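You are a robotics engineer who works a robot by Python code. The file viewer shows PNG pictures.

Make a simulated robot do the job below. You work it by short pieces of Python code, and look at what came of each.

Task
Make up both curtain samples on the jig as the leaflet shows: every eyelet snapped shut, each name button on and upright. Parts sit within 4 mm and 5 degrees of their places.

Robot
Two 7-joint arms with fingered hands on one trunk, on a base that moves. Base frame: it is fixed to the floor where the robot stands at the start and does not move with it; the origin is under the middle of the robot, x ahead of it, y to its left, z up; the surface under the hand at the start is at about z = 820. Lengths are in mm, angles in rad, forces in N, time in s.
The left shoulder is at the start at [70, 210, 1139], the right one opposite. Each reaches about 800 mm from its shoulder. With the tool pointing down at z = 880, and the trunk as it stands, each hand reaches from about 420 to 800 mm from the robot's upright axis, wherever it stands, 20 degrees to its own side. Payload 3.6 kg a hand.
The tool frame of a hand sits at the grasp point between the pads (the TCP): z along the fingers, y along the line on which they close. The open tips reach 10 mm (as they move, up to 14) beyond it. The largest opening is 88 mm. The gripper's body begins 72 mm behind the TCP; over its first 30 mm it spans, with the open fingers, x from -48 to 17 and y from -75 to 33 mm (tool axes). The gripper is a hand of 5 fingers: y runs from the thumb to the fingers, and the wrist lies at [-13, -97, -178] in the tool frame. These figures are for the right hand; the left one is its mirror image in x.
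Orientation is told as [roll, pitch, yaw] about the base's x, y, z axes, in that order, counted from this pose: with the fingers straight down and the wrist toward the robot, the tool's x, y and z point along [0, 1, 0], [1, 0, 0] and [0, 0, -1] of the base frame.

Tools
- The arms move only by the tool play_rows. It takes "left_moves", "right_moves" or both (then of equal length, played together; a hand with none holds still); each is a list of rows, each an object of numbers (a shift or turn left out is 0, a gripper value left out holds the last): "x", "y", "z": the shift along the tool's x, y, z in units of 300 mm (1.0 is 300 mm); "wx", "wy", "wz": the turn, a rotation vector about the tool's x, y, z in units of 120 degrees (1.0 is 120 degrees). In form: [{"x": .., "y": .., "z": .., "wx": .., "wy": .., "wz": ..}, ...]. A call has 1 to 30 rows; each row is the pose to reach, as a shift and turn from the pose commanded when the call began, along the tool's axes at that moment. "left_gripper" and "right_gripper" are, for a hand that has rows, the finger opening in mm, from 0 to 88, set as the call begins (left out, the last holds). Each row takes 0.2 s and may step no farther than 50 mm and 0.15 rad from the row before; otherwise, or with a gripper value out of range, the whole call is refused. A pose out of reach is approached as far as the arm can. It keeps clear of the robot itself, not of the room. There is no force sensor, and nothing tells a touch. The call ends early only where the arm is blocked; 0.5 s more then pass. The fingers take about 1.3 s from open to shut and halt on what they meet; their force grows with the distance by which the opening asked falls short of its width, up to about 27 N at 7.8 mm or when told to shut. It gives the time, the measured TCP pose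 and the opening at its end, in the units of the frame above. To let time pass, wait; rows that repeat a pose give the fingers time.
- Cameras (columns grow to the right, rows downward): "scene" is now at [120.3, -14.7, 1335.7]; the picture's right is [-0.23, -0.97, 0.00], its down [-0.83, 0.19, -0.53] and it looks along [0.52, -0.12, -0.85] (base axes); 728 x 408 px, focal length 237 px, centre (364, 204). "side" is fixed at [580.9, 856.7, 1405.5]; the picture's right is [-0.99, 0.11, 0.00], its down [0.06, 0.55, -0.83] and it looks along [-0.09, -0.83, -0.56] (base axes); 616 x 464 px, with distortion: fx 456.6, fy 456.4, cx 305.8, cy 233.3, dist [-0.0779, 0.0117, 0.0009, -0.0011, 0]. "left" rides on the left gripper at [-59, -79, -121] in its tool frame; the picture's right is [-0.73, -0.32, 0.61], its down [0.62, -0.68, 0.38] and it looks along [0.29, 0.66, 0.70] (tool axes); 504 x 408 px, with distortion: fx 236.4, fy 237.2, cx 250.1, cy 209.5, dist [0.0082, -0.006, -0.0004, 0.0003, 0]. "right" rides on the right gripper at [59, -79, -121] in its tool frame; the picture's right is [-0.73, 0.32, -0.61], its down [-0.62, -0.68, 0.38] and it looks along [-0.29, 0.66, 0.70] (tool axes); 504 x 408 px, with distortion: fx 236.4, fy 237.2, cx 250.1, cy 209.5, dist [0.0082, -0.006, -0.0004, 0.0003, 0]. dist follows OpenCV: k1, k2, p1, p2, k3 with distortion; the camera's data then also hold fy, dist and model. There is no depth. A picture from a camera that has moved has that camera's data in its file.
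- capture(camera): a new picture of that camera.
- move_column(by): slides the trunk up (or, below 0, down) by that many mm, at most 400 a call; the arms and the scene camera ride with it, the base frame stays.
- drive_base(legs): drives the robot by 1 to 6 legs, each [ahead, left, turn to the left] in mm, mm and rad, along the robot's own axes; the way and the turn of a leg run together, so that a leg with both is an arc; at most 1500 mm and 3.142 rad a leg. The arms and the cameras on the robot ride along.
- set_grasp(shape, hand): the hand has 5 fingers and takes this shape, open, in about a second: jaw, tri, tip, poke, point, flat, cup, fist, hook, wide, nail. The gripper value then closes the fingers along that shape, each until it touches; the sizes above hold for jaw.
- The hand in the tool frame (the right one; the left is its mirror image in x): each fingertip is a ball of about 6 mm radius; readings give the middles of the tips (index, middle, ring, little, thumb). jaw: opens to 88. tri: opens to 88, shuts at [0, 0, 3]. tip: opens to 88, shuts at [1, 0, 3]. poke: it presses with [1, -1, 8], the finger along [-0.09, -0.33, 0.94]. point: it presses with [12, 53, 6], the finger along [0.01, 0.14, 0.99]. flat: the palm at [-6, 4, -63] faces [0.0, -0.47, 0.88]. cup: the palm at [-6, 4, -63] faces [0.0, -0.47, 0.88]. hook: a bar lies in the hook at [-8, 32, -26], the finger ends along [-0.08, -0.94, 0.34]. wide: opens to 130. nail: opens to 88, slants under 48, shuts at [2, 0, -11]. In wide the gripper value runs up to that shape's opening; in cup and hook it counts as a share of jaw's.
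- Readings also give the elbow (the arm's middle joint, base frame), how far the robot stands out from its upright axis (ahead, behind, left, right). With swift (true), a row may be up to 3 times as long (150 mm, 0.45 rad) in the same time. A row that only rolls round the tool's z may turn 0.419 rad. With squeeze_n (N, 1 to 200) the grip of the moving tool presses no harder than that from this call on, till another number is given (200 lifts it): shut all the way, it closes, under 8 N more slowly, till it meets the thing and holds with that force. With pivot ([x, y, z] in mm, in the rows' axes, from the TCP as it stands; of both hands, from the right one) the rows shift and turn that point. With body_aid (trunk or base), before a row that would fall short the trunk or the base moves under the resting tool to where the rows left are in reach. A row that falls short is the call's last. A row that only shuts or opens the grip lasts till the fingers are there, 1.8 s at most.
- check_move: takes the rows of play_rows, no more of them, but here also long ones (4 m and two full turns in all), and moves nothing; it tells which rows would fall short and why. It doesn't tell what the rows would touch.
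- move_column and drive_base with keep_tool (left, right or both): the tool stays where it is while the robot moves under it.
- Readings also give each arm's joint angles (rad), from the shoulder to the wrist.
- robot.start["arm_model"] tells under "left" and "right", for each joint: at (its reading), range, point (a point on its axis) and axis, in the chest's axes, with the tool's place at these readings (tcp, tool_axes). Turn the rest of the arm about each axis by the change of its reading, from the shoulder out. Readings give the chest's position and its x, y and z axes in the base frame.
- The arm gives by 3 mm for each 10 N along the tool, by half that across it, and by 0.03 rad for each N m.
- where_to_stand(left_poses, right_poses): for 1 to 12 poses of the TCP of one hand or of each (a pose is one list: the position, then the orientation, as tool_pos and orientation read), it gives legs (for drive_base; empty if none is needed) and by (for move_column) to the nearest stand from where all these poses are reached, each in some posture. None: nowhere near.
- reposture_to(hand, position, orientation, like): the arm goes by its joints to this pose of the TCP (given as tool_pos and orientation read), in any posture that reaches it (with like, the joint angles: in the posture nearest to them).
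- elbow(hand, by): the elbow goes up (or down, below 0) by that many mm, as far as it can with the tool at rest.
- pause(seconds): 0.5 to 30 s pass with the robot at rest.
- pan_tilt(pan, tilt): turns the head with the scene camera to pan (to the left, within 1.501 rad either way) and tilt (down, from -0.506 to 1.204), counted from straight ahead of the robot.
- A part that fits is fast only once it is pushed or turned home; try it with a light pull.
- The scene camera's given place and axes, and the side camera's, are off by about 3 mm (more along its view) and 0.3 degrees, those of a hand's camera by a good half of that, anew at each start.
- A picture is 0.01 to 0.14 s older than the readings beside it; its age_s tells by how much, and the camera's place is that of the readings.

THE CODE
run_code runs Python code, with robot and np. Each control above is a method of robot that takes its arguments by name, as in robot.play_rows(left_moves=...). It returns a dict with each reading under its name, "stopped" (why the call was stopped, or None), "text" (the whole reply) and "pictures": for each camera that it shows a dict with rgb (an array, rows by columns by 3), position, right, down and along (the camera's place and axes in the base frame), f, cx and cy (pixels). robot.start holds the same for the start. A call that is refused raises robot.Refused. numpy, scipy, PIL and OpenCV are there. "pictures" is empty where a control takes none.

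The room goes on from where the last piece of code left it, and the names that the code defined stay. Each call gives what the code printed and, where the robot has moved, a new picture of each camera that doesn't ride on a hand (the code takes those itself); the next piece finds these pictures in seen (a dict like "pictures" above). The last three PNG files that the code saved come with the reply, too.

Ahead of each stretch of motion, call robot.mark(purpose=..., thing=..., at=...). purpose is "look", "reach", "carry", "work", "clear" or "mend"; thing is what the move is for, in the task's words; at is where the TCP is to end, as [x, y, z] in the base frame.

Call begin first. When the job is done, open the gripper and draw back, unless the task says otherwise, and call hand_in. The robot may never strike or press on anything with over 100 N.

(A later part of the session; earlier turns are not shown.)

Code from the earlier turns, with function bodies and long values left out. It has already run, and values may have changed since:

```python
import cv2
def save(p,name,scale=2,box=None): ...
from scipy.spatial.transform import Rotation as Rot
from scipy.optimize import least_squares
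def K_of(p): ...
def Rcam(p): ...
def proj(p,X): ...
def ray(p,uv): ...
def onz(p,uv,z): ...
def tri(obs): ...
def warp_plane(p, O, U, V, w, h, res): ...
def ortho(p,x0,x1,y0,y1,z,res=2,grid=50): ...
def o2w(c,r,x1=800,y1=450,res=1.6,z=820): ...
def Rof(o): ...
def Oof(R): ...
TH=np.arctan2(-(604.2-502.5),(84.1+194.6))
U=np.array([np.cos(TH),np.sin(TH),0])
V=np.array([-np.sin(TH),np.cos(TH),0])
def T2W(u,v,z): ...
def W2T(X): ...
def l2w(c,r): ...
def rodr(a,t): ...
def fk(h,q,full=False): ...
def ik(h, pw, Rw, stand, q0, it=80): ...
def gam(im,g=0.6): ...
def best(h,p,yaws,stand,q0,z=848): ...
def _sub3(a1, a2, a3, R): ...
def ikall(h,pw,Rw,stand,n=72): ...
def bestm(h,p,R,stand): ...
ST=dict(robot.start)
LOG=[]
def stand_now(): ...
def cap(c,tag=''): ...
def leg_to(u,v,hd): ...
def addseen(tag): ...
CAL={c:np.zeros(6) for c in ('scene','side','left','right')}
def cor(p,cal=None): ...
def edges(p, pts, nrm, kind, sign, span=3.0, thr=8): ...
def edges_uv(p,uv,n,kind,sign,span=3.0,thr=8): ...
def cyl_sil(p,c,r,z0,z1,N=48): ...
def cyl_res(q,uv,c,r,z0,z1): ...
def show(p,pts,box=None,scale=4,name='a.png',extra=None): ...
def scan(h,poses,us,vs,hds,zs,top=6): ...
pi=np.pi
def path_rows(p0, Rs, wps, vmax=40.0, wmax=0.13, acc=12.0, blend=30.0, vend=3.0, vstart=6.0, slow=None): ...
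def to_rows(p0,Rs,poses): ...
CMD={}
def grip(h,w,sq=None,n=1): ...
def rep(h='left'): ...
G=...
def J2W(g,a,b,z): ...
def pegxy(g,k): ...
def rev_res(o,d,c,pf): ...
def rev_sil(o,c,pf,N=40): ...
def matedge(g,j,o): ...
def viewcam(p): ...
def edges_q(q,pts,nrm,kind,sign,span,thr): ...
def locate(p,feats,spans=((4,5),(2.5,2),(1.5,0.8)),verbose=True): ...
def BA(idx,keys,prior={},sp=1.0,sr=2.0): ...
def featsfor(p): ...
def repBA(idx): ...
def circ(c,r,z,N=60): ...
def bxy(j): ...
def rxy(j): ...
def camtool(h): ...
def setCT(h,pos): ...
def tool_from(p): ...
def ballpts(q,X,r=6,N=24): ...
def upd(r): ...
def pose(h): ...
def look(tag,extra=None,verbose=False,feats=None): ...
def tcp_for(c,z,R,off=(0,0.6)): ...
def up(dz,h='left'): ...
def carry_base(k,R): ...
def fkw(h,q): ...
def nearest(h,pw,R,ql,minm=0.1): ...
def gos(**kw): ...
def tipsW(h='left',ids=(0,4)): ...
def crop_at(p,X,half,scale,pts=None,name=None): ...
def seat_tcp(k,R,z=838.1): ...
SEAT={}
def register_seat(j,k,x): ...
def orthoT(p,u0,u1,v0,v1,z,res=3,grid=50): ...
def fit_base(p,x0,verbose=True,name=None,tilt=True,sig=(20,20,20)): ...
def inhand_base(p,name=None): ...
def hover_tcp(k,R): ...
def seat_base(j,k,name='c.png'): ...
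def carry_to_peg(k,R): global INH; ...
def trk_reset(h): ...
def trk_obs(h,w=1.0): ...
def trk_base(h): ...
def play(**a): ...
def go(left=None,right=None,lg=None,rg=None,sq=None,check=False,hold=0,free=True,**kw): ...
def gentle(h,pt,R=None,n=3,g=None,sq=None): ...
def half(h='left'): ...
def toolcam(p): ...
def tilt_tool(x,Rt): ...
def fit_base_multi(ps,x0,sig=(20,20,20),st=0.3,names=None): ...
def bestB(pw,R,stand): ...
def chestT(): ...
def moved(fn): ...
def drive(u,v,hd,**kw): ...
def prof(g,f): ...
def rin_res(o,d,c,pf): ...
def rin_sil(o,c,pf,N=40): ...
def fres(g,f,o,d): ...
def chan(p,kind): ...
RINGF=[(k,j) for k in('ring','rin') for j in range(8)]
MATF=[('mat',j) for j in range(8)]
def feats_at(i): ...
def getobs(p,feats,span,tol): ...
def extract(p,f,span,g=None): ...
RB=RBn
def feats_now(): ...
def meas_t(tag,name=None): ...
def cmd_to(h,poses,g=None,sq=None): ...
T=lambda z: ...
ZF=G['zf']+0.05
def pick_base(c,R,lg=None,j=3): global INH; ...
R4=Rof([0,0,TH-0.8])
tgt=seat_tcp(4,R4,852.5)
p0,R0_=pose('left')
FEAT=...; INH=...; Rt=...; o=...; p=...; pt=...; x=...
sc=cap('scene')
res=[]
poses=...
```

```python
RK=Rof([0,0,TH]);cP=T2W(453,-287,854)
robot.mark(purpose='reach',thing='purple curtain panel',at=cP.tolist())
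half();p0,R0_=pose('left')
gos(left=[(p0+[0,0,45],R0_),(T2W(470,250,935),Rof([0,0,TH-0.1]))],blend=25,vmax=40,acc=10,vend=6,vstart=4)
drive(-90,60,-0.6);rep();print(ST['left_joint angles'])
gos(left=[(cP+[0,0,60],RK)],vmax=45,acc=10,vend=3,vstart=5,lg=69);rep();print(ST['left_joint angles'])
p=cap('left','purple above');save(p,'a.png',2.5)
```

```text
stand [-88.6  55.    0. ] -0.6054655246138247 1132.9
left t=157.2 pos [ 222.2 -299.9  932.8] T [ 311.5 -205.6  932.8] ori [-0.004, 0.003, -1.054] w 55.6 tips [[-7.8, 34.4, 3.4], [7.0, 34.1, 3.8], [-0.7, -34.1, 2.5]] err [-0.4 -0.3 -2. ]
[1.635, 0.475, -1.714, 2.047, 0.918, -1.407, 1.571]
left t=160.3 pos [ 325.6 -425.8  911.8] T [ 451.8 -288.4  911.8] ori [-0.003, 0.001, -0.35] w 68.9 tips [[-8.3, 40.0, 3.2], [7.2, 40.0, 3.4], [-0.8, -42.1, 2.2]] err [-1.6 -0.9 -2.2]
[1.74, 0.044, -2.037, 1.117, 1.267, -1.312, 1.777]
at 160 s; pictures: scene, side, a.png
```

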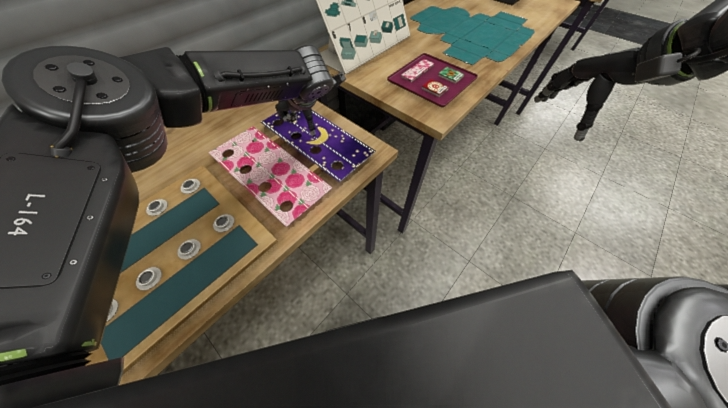

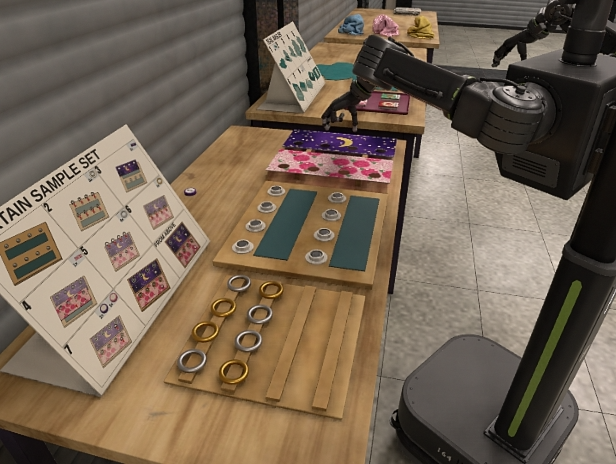

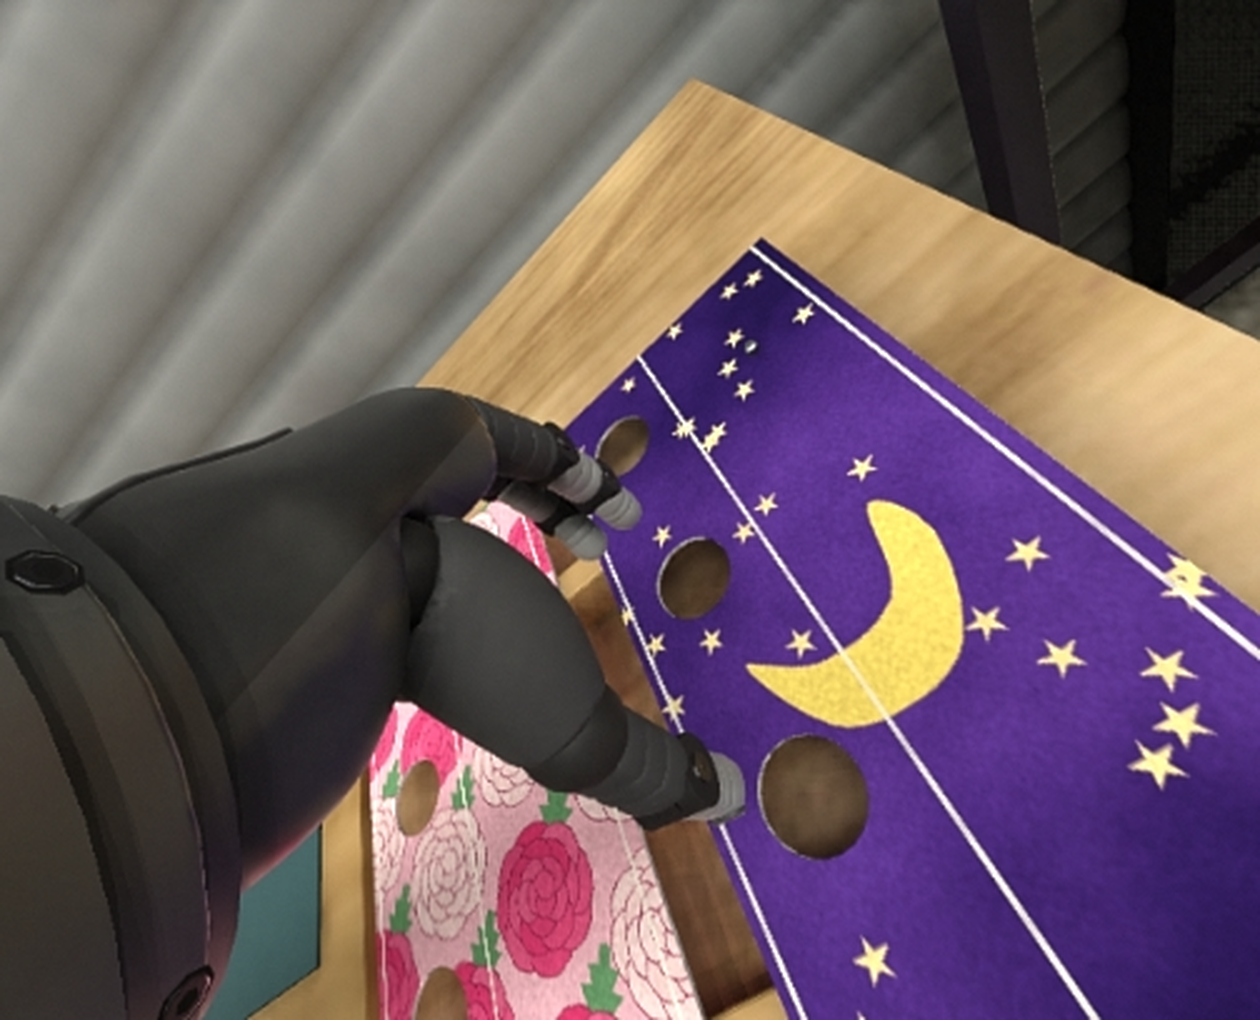

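```python
PG=dict(r=16.,a=170.,bt=34.,bb=-111.)
_chan2=chan
def chan(p,kind):
    a=p['rgb'].astype(float)
    if kind=='purple': return a[...,2]-a[...,1]
    if kind=='pink': return a[...,2]-0.55*a[...,1]
    return _chan2(p,kind)
def inmask(p,uv):
    if p['cam']!='left' or len(uv)==0: return np.zeros(len(uv),bool)
    return HM2[np.clip(uv[:,1].astype(int),0,407),np.clip(uv[:,0].astype(int),0,503)]>0
HM2=np.zeros((408,504),np.uint8)
cv2.fillPoly(HM2,[np.array([(0,193),(60,172),(165,150),(197,156),(232,175),(260,200),(262,222),(245,232),(232,236),(245,272),(292,287),(303,315),(297,335),(260,340),(200,322),(165,288),(98,357),(98,408),(0,408)])],1)
def panel_pts(pg,holes=(0,1,2,3),edges_=(0,1,2,3)):
    out=[]
    for k in holes:
        c=np.array([85*(k-1.5),0]);pts,n=circ(c,pg['r'],0,48);out.append((('h',k),pts,-n))
    a,bt,bb=pg['a'],pg['bt'],pg['bb'];t=np.linspace(0.02,0.98,60)[:,None]
    for e in edges_:
        A,Bq,n=[((-a,bt),(a,bt),(0,1)),((a,bt),(a,bb),(1,0)),((a,bb),(-a,bb),(0,-1)),((-a,bb),(-a,bt),(-1,0))][e]
        pts=np.c_[np.array(A)+(np.array(Bq)-A)*t,np.zeros(len(t))];out.append((('e',e),pts,np.tile([*n,0.],(len(t),1))))
    return out
def panel_res(pg,f,ol,dl):
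    X=ol[:2]+(-ol[2]/dl[:,2])[:,None]*dl[:,:2];w=236/np.linalg.norm(np.c_[X-ol[:2],np.full(len(X),ol[2])],axis=1)*np.sqrt(np.abs(dl[:,2]))
    if f[0]=='h': return (np.linalg.norm(X-[85*(f[1]-1.5),0],axis=1)-pg['r'])*w
    return [X[:,1]-pg['bt'],X[:,0]-pg['a'],X[:,1]-pg['bb'],X[:,0]+pg['a']][f[1]]*w
def fit_panel(qs,c,R,kind,spans=((8,8),(4,3),(2,1.2),(1.5,0.6)),free=(),name=None,srot=0.05,spos=10,holes=(0,1,2,3),edges_=(0,1,2,3)):
    x=np.r_[np.zeros(6),[PG[k] for k in free]]
    def cur(x): pg=dict(PG);pg.update(zip(free,x[6:]));return c+x[:3],Rot.from_rotvec(x[3:6]).as_matrix()@R,pg
    for span,tol in spans:
        cc,RR,pg=cur(x);ob=[]
        for n_,q in enumerate(qs):
            ol=RR.T@(q['position']-cc)
            for f,pts,n in panel_pts(pg,holes,edges_):
                P3=pts@RR.T+cc;N3=n@RR.T;uv=proj(q,P3);tn=proj(q,P3+np.cross(RR[:,2],N3))-uv;d=proj(q,P3+N3)-uv
                nn=np.c_[-tn[:,1],tn[:,0]];nn*=np.sign((nn*d).sum(1))[:,None];nn/=np.linalg.norm(nn,axis=1,keepdims=True)+1e-9
                uv=edges_uv(q,uv,nn,kind,-1,span,6);uv=uv[~inmask(q,uv)]
                if len(uv)<6: continue
                d=ray(q,uv);k=np.abs(panel_res(pg,f,ol,d@RR))<tol
                if k.sum()>=6: ob.append((n_,f,uv[k],d[k]))
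        def F(x):
            cc,RR,pg=cur(x);r=np.concatenate([panel_res(pg,f,RR.T@(qs[n_]['position']-cc),d@RR)/0.3 for n_,f,uv,d in ob])
            r=np.sign(r)*np.sqrt(np.log1p(r*r) if span<3 else 2*(np.sqrt(1+r*r)-1))
            return np.r_[r,x[:3]/spos,x[3:6]/srot,[(x[6+i]-PG[k])/2 for i,k in enumerate(free)]]
        s=least_squares(F,x,x_scale=[1,1,1,.01,.01,.01]+[1]*len(free));x=s.x
    cc,RR,pg=cur(x)
    if free: print('  ',{k:round(float(pg[k]),2) for k in free})
    print('  panel n',[(f[0]+str(f[1]),len(uv)) for n_,f,uv,d in ob],'rms %.2f'%(np.std(s.fun)*0.3))
    if name: show(qs[0],np.vstack([o_[2] for o_ in ob if o_[0]==0]),None,2.5,name)
    return cc,RR,pg
RPAN=np.c_[U,V,[0,0,1]]
q=cor(p);cc,RR,pg=fit_panel([q],cP,RPAN,'purple',free=('r','a','bt','bb'),name='a.png')
print(W2T(cc),np.degrees(Rot.from_matrix(RPAN.T@RR).as_rotvec()))
sc=cap('scene');locate(sc,[f for f in feats_now() if f[0] in('mat','fl')])
c2,R2,pg2=fit_panel([viewcam(sc),viewcam(LOG[1]),viewcam(LOG[10]),viewcam(LOG[0])],cP,RPAN,'purple',spans=((3,3),(2,1.2)),free=('r','a','bt','bb'));print(W2T(c2),np.degrees(Rot.from_matrix(RPAN.T@R2).as_rotvec()))
crop_at(dict(p),cc+RR@np.array([118,-72,0]),25,16,None,'b.png')
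```

```text
{'r': 16.42, 'a': 169.68, 'bt': 34.41, 'bb': -110.34}
  panel n [('h1', 45), ('h2', 48), ('h3', 33), ('e0', 17), ('e1', 54), ('e2', 39)] rms 0.09
[ 456.2 -286.5  852.3] [0.2 0.  0.3]
scene  feats 12 dx [-0.7 -0.2 -0.2  1.4  1.  -1. ] rms px 0.11
   {'r': 15.43, 'a': 169.95, 'bt': 26.54, 'bb': -111.2}
  panel n [('h0', 46), ('h1', 42), ('h2', 48), ('h3', 41), ('e0', 54), ('e1', 25), ('e2', 38), ('e3', 52), ('h0', 38), ('h1', 41), ('h2', 48), ('h3', 48), ('e0', 54), ('e1', 60), ('e2', 57), ('e3', 34), ('h0', 47), ('h1', 45), ('h2', 48), ('h3', 48), ('e0', 52), ('e1', 55), ('e2', 42), ('e3', 53), ('h0', 45), ('h1', 47), ('h2', 48), ('h3', 48), ('e0', 51), ('e1', 57), ('e2', 39), ('e3', 24)] rms 0.21
[ 456.4 -288.2  851.5] [ 0.4 -0.1  0.3]
at 160 s; pictures: a.png, b.png
```

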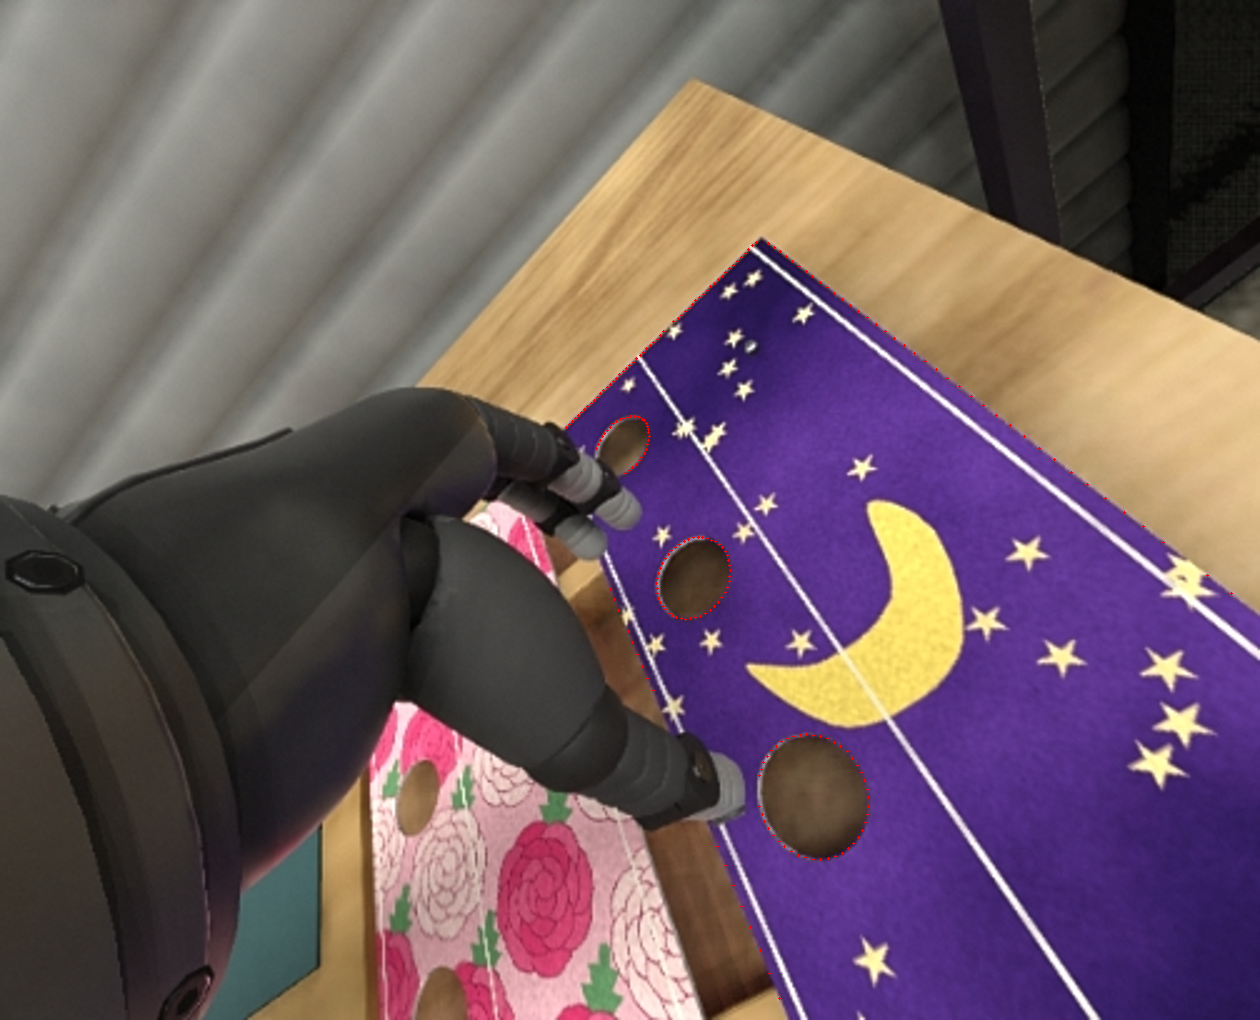

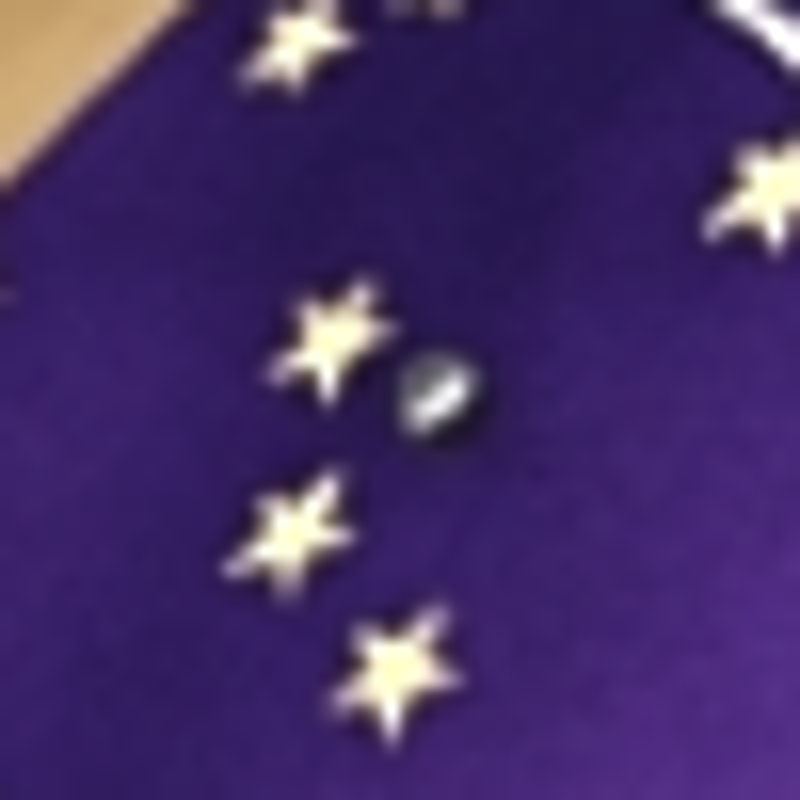

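```python
PG.update(r=16.35,a=169.8,bt=34.4,bb=-110.4)
RDES=np.array([[0,1,0],[1,0,0],[0,0,-1.]]).T
def panel_tool(p,c0,R0t,kind,name=None,**kw):
    c,R,_=fit_panel([toolcam(p)],np.array(c0,float),R0t,kind,name=name,**kw)
    print('  panel in tool',c,'turn deg (x: pitch, y: droop, z)',np.degrees(Rot.from_matrix(R@RDES.T).as_rotvec()),'w',ST['left_grip_width'],'t',ST['clock']);return c,R
def rel_move(c,R,cdes,Rdes,ts,g=None,sq=None):
    # move the tool so that a frame now at (c,R) in the tool comes to (cdes,Rdes)
    Rm=R@Rdes.T;d=c-Rm@cdes;rv=Rot.from_matrix(Rm).as_rotvec();I=np.eye(3)
    a=dict(left_moves=to_rows(np.zeros(3),I,[(d*t,Rot.from_rotvec(rv*t).as_matrix()) for t in ts]))
    if g is not None: a['left_gripper']=float(g)
    if sq is not None: a['squeeze_n']=sq
    pt,Rt=pose('left');r=play(**a);CMD['left']=(pt+Rt@d,Rt@Rm);return r
pt,Rt=tool_from({'fix':(q['position'],Rcam(q)),'cam':'left'})
cT,RT=panel_tool(p,Rt.T@(cc-pt),Rt.T@RR,'purple')
CDES=np.array([-0.2,-2.2,2.0])
rel_move(cT,RT,CDES+[0,0,11],RDES,[0.15,0.45,0.75,0.93,1]);trk_obs('left')
p=cap('left','purple near');cT,RT=panel_tool(p,CDES+[0,0,11],RDES,'purple',name='a.png');rep()
```

```text
panel n [('h1', 45), ('h2', 48), ('h3', 33), ('e0', 17), ('e1', 54), ('e2', 40)] rms 0.10
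  panel in tool [ 1.5  4.4 62.2] turn deg (x: pitch, y: droop, z) [ 0.1  0.3 -0.4] w 68.9 t 160.3
  panel n [('h1', 32), ('h2', 24), ('h3', 35), ('e0', 6), ('e1', 57), ('e2', 38)] rms 0.12
  panel in tool [ 0.2 -1.8 14.4] turn deg (x: pitch, y: droop, z) [-0.  -0.   0.1] w 68.9 t 162.1
left t=162.1 pos [ 330.6 -427.1  863.8] T [ 457.  -287.9  863.8] ori [0.002, -0.001, -0.342] w 68.9 tips [[-8.3, 40.0, 3.2], [7.2, 40.0, 3.4], [-0.8, -42.1, 2.2]] err [-1.7 -0.4  1.2]
at 162 s; pictures: scene, side, a.png
```

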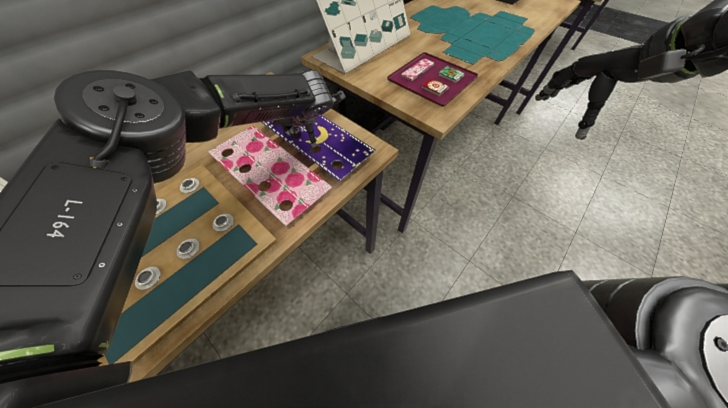

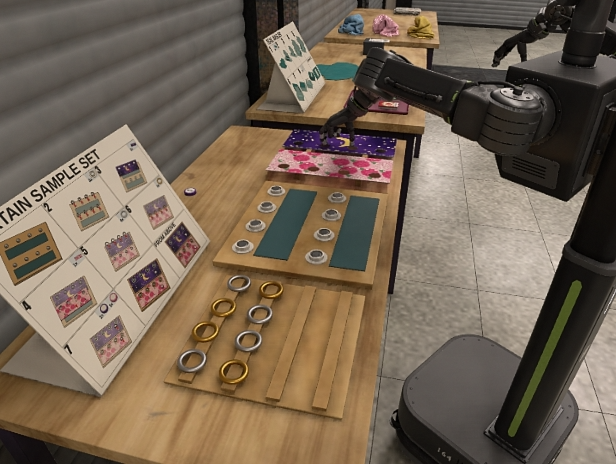

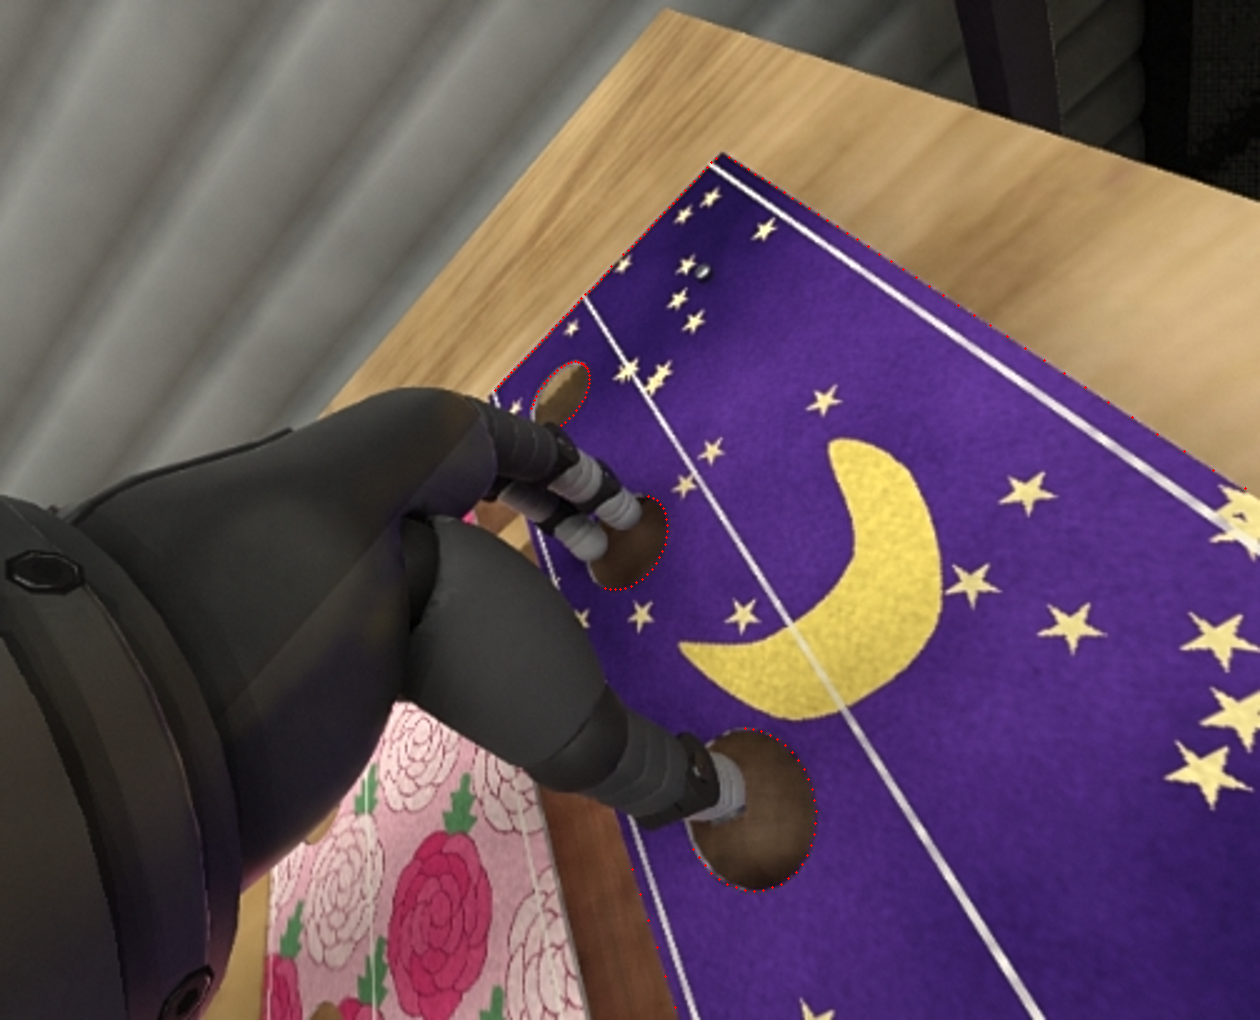

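```python
rel_move(cT,RT,CDES,RT,[0.35,0.75,0.95,1])
p=cap('left','purple in');cT,RT=panel_tool(p,CDES,RDES,'purple')
if abs(cT[2]-2.0)>0.7:
    rel_move(cT,RT,np.r_[cT[:2],2.0],RT,[0.7,1]);p=cap('left','purple in2');cT,RT=panel_tool(p,CDES,RDES,'purple')
show(p,None,(190,150,350,370),5,'a.png')
grip('left',45,sq=14);rep()
p=cap('left','purple shut');cT,RT=panel_tool(p,cT,RT,'purple');show(p,None,(190,150,350,370),5,'b.png')
```

```text
panel n [('h1', 30), ('h3', 37), ('e0', 6), ('e1', 58), ('e2', 37)] rms 0.11
  panel in tool [-0.3 -2.8  1.6] turn deg (x: pitch, y: droop, z) [-0.1 -0.2  0.2] w 68.9 t 163.2
left t=164.9 pos [ 333.7 -428.2  851.7] T [ 460.3 -287.9  851.7] ori [0.004, 0.002, -0.34] w 35.8 tips [[-7.4, 24.7, 3.0], [7.8, 21.2, 3.1], [-0.6, -22.5, 2.2]] err [ 2.6 -1.4  0.3]
  panel n [('h1', 16), ('h2', 10), ('h3', 48), ('e0', 10), ('e1', 57), ('e2', 37)] rms 0.15
  panel in tool [ -1.5   2.8 -12.6] turn deg (x: pitch, y: droop, z) [4.8 3.8 2.8] w 35.8 t 164.9
at 165 s; pictures: scene, side, a.png, b.png
```

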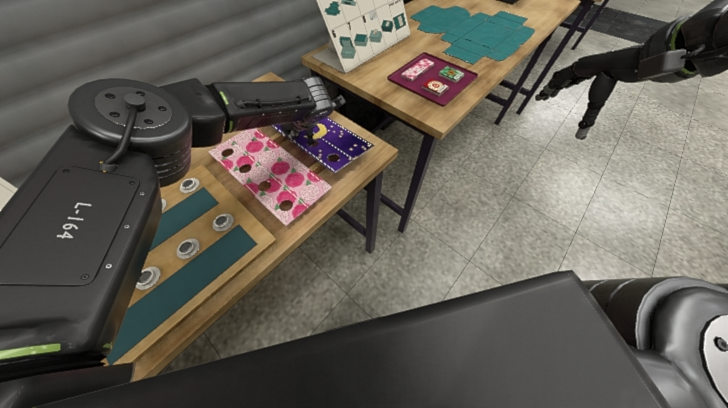

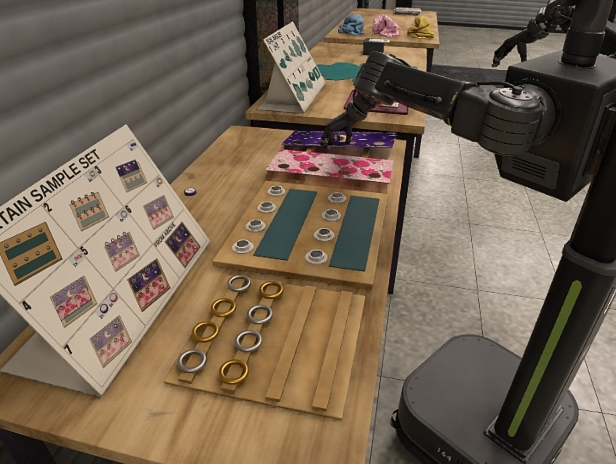

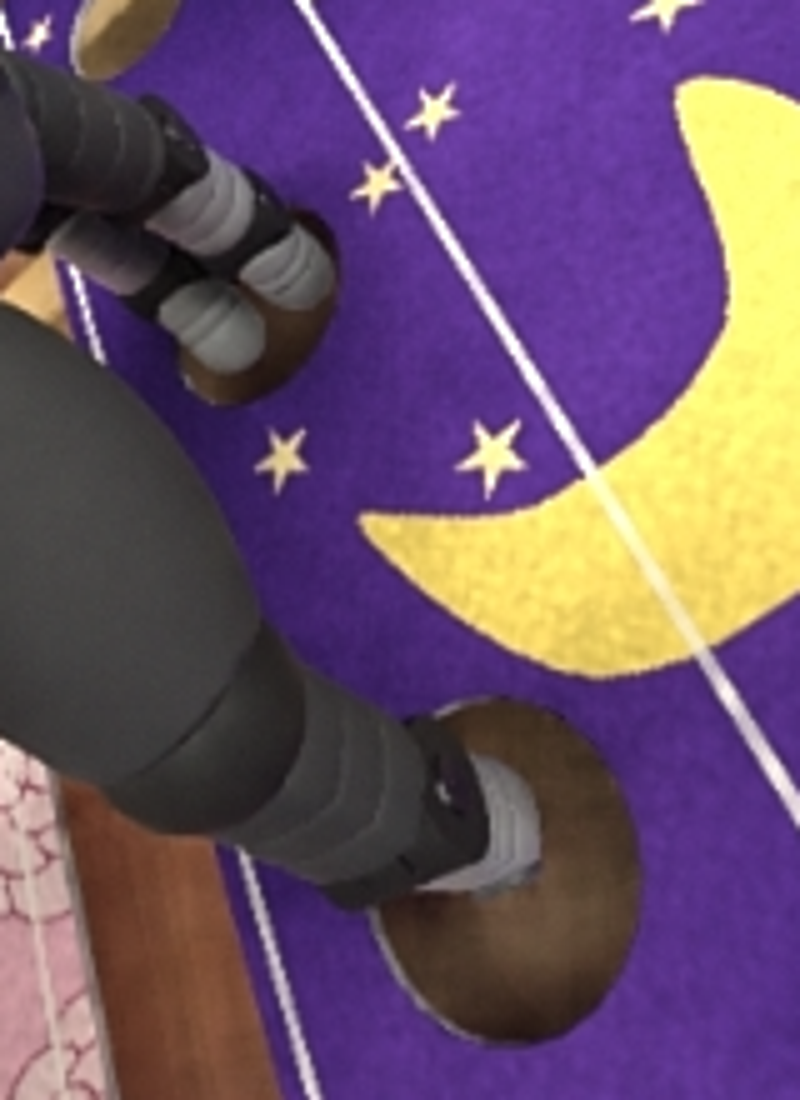

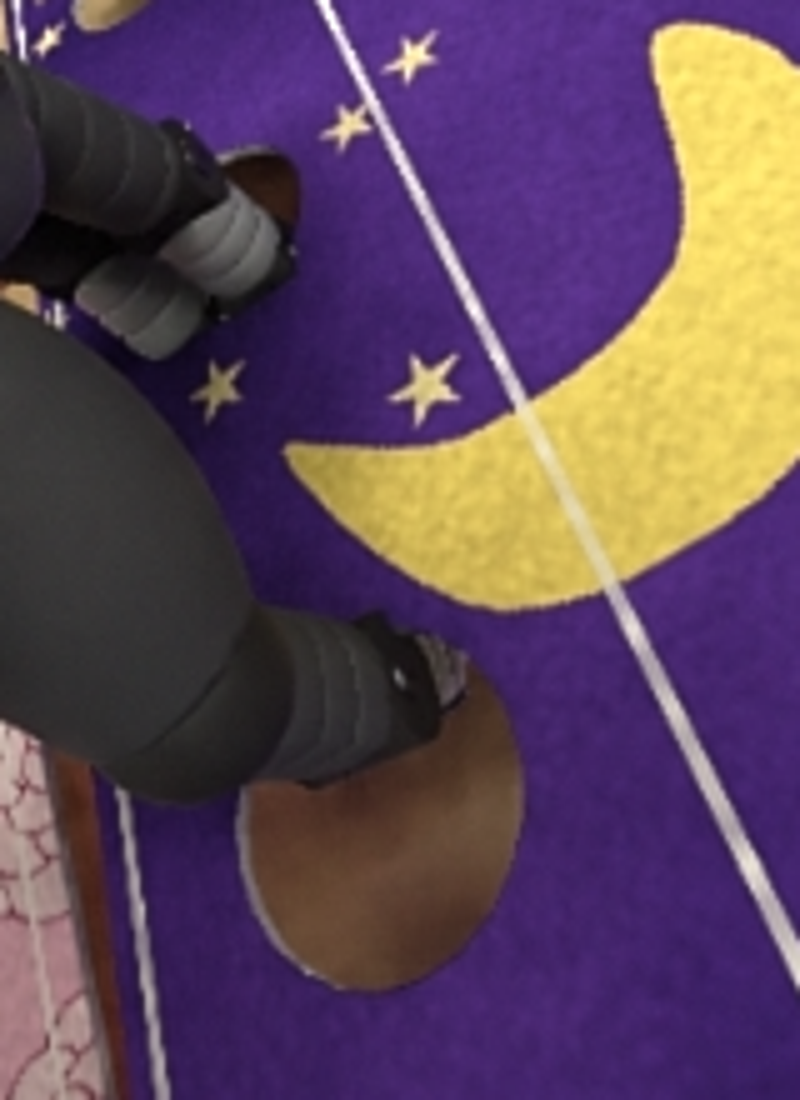

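```python
robot.mark(purpose='carry',thing='purple curtain panel',at=T2W(567,135,856).tolist())
gos(left=[up(16)],vmax=6,acc=3,vstart=2,vend=2);rep()
p=cap('left','purple lift');cT,RT=panel_tool(p,cT,RT,'purple',srot=0.2,name='a.png')
sd=cap('side');crop_at(dict(sd),pose('left')[0],80,8,None,'b.png')
```

```text
left t=166.4 pos [ 333.6 -429.3  865.6] T [ 460.6 -288.9  865.6] ori [0.007, 0.002, -0.335] w 38.6 tips [[-7.4, 24.7, 3.0], [7.3, 24.4, 3.0], [0.8, -25.7, 2.8]] err [-0.1 -1.1 -2.1]
  panel n [('h1', 20), ('h2', 10), ('h3', 48), ('e0', 12), ('e1', 56), ('e2', 37)] rms 0.12
  panel in tool [ -1.7   1.3 -11.9] turn deg (x: pitch, y: droop, z) [ 3.2 14.2  2.8] w 38.6 t 166.4
at 166 s; pictures: scene, side, a.png, b.png
```

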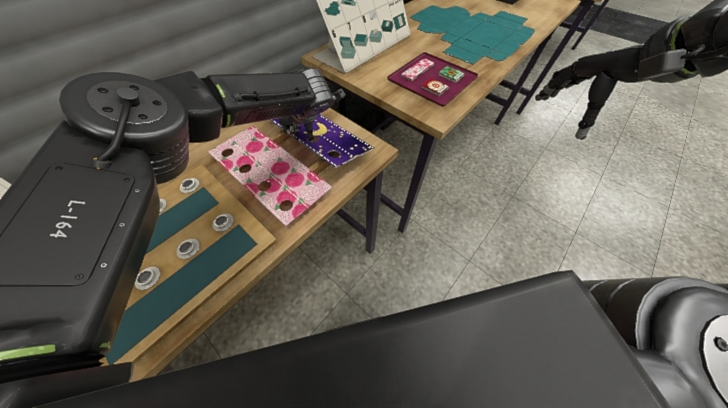

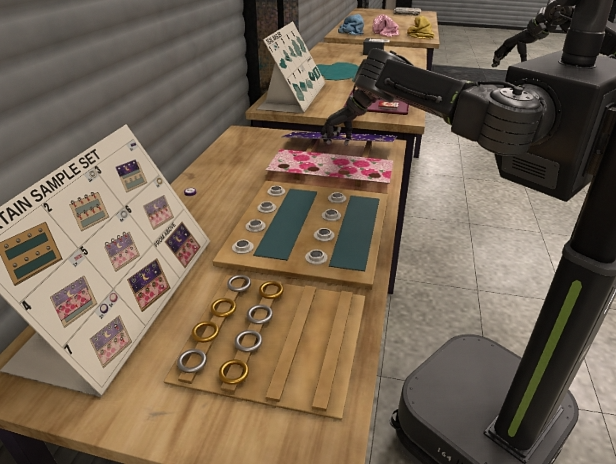

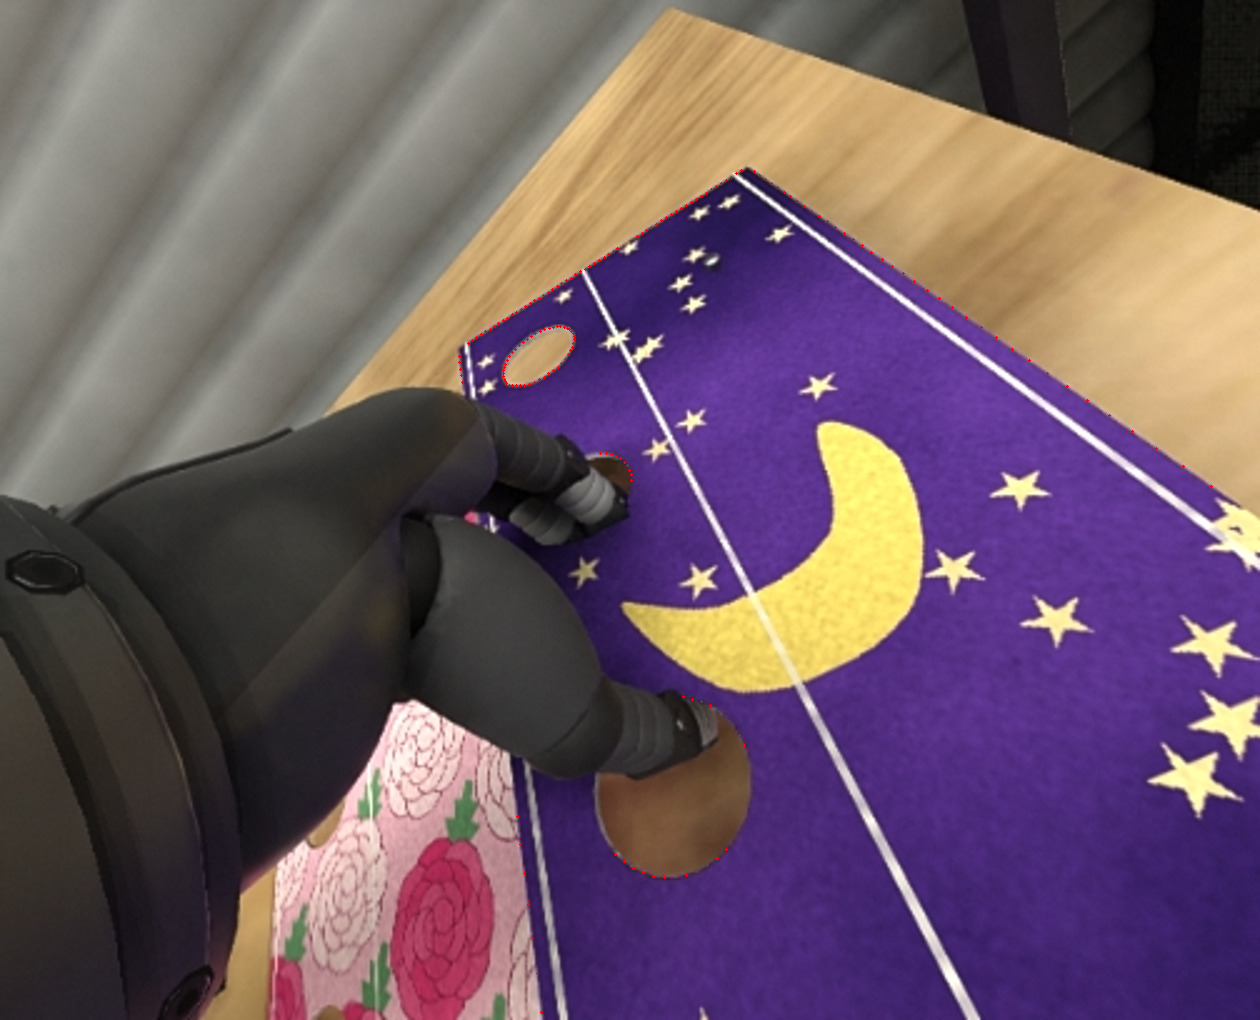

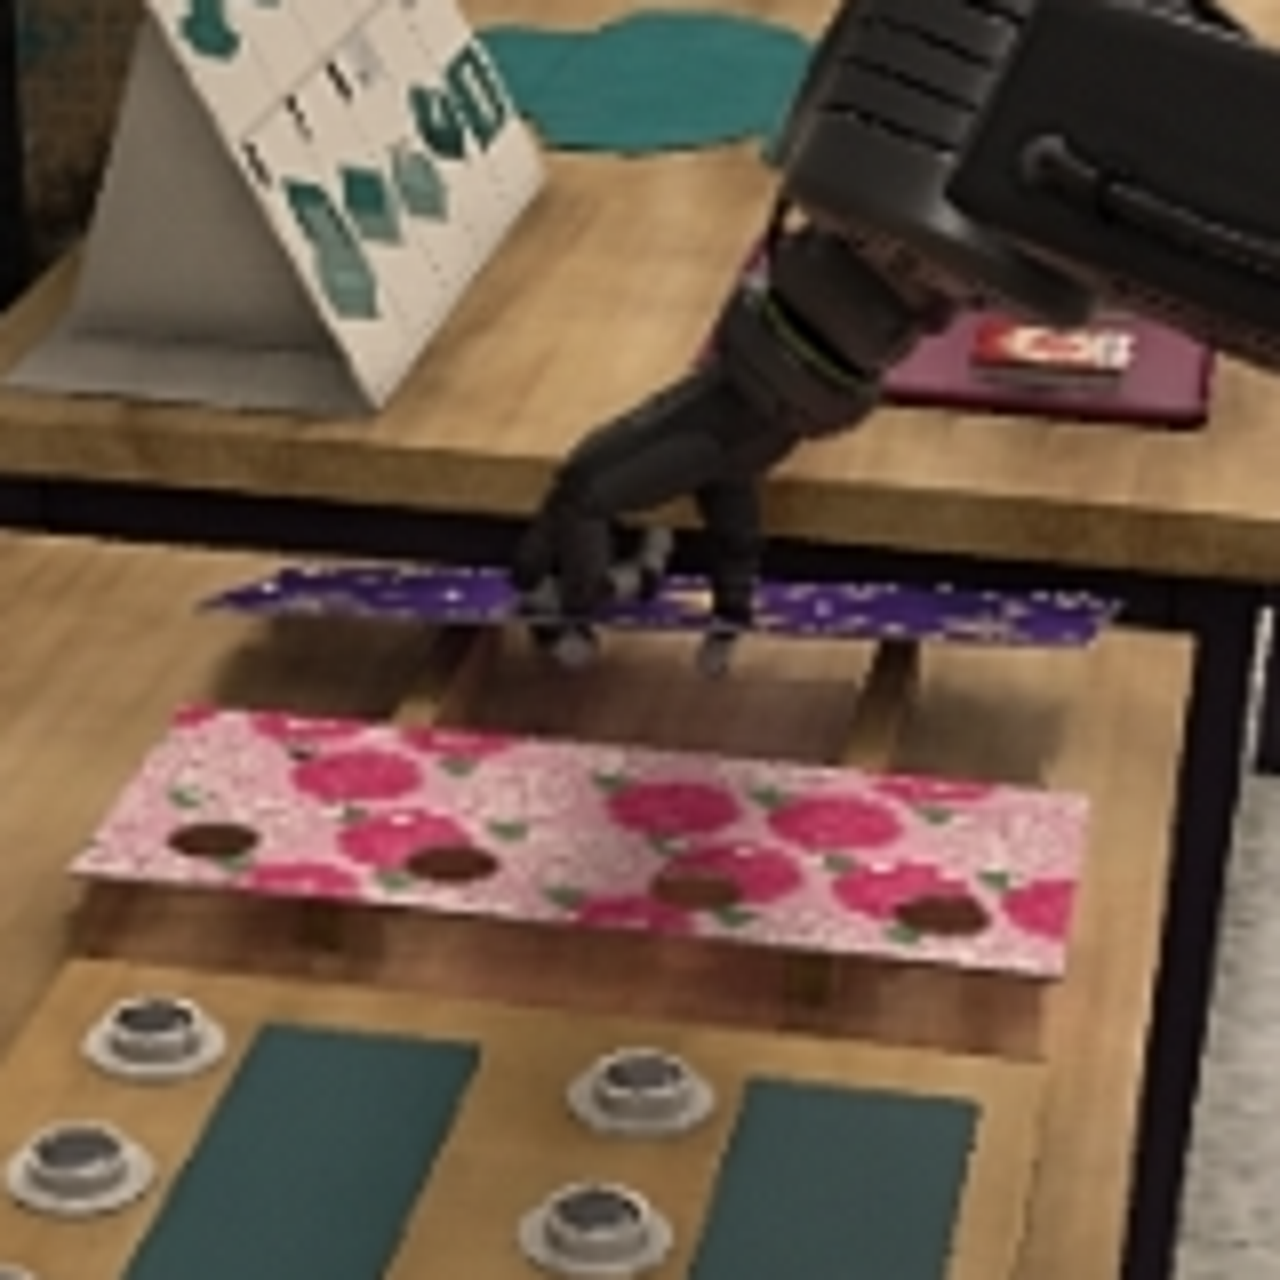

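```python
gos(left=[up(18)],vmax=7,acc=3,vstart=2,vend=2);rep()
guess=Rot.from_rotvec([0,np.radians(9),0]).as_matrix()@RT
p=cap('left','purple lift2');cT,RT=panel_tool(p,cT,guess,'purple',srot=0.3,name='a.png',spans=((14,14),(8,8),(4,3),(2,1.2),(1.5,0.6)))
def panel_world():
    pt,Rt=pose('left');c=pt+RB+Rt@cT;R=Rt@RT;return c,R
c,R=panel_world();print('lower edge at rails z',[(c+R@[a,-110.4,-2])[2] for a in(-85,82)])
sd=cap('side');crop_at(dict(sd),pose('left')[0],80,8,None,'b.png')
```

```text
left t=167.6 pos [ 332.2 -430.3  881.7] T [ 459.6 -290.4  881.7] ori [0.007, 0.002, -0.335] w 38.5 tips [[-6.9, 26.5, 2.7], [7.3, 24.4, 3.0], [0.8, -25.7, 2.8]] err [-1.4 -1.  -1.9]
  panel n [('h1', 23), ('h2', 8), ('h3', 48), ('e0', 12), ('e1', 57), ('e2', 38)] rms 0.12
  panel in tool [ -1.8   1.2 -12.1] turn deg (x: pitch, y: droop, z) [ 3.2 19.6  2.3] w 38.5 t 167.6
lower edge at rails z [np.float64(861.6679322048853), np.float64(850.9423329447425)]
at 168 s; pictures: scene, side, a.png, b.png
```

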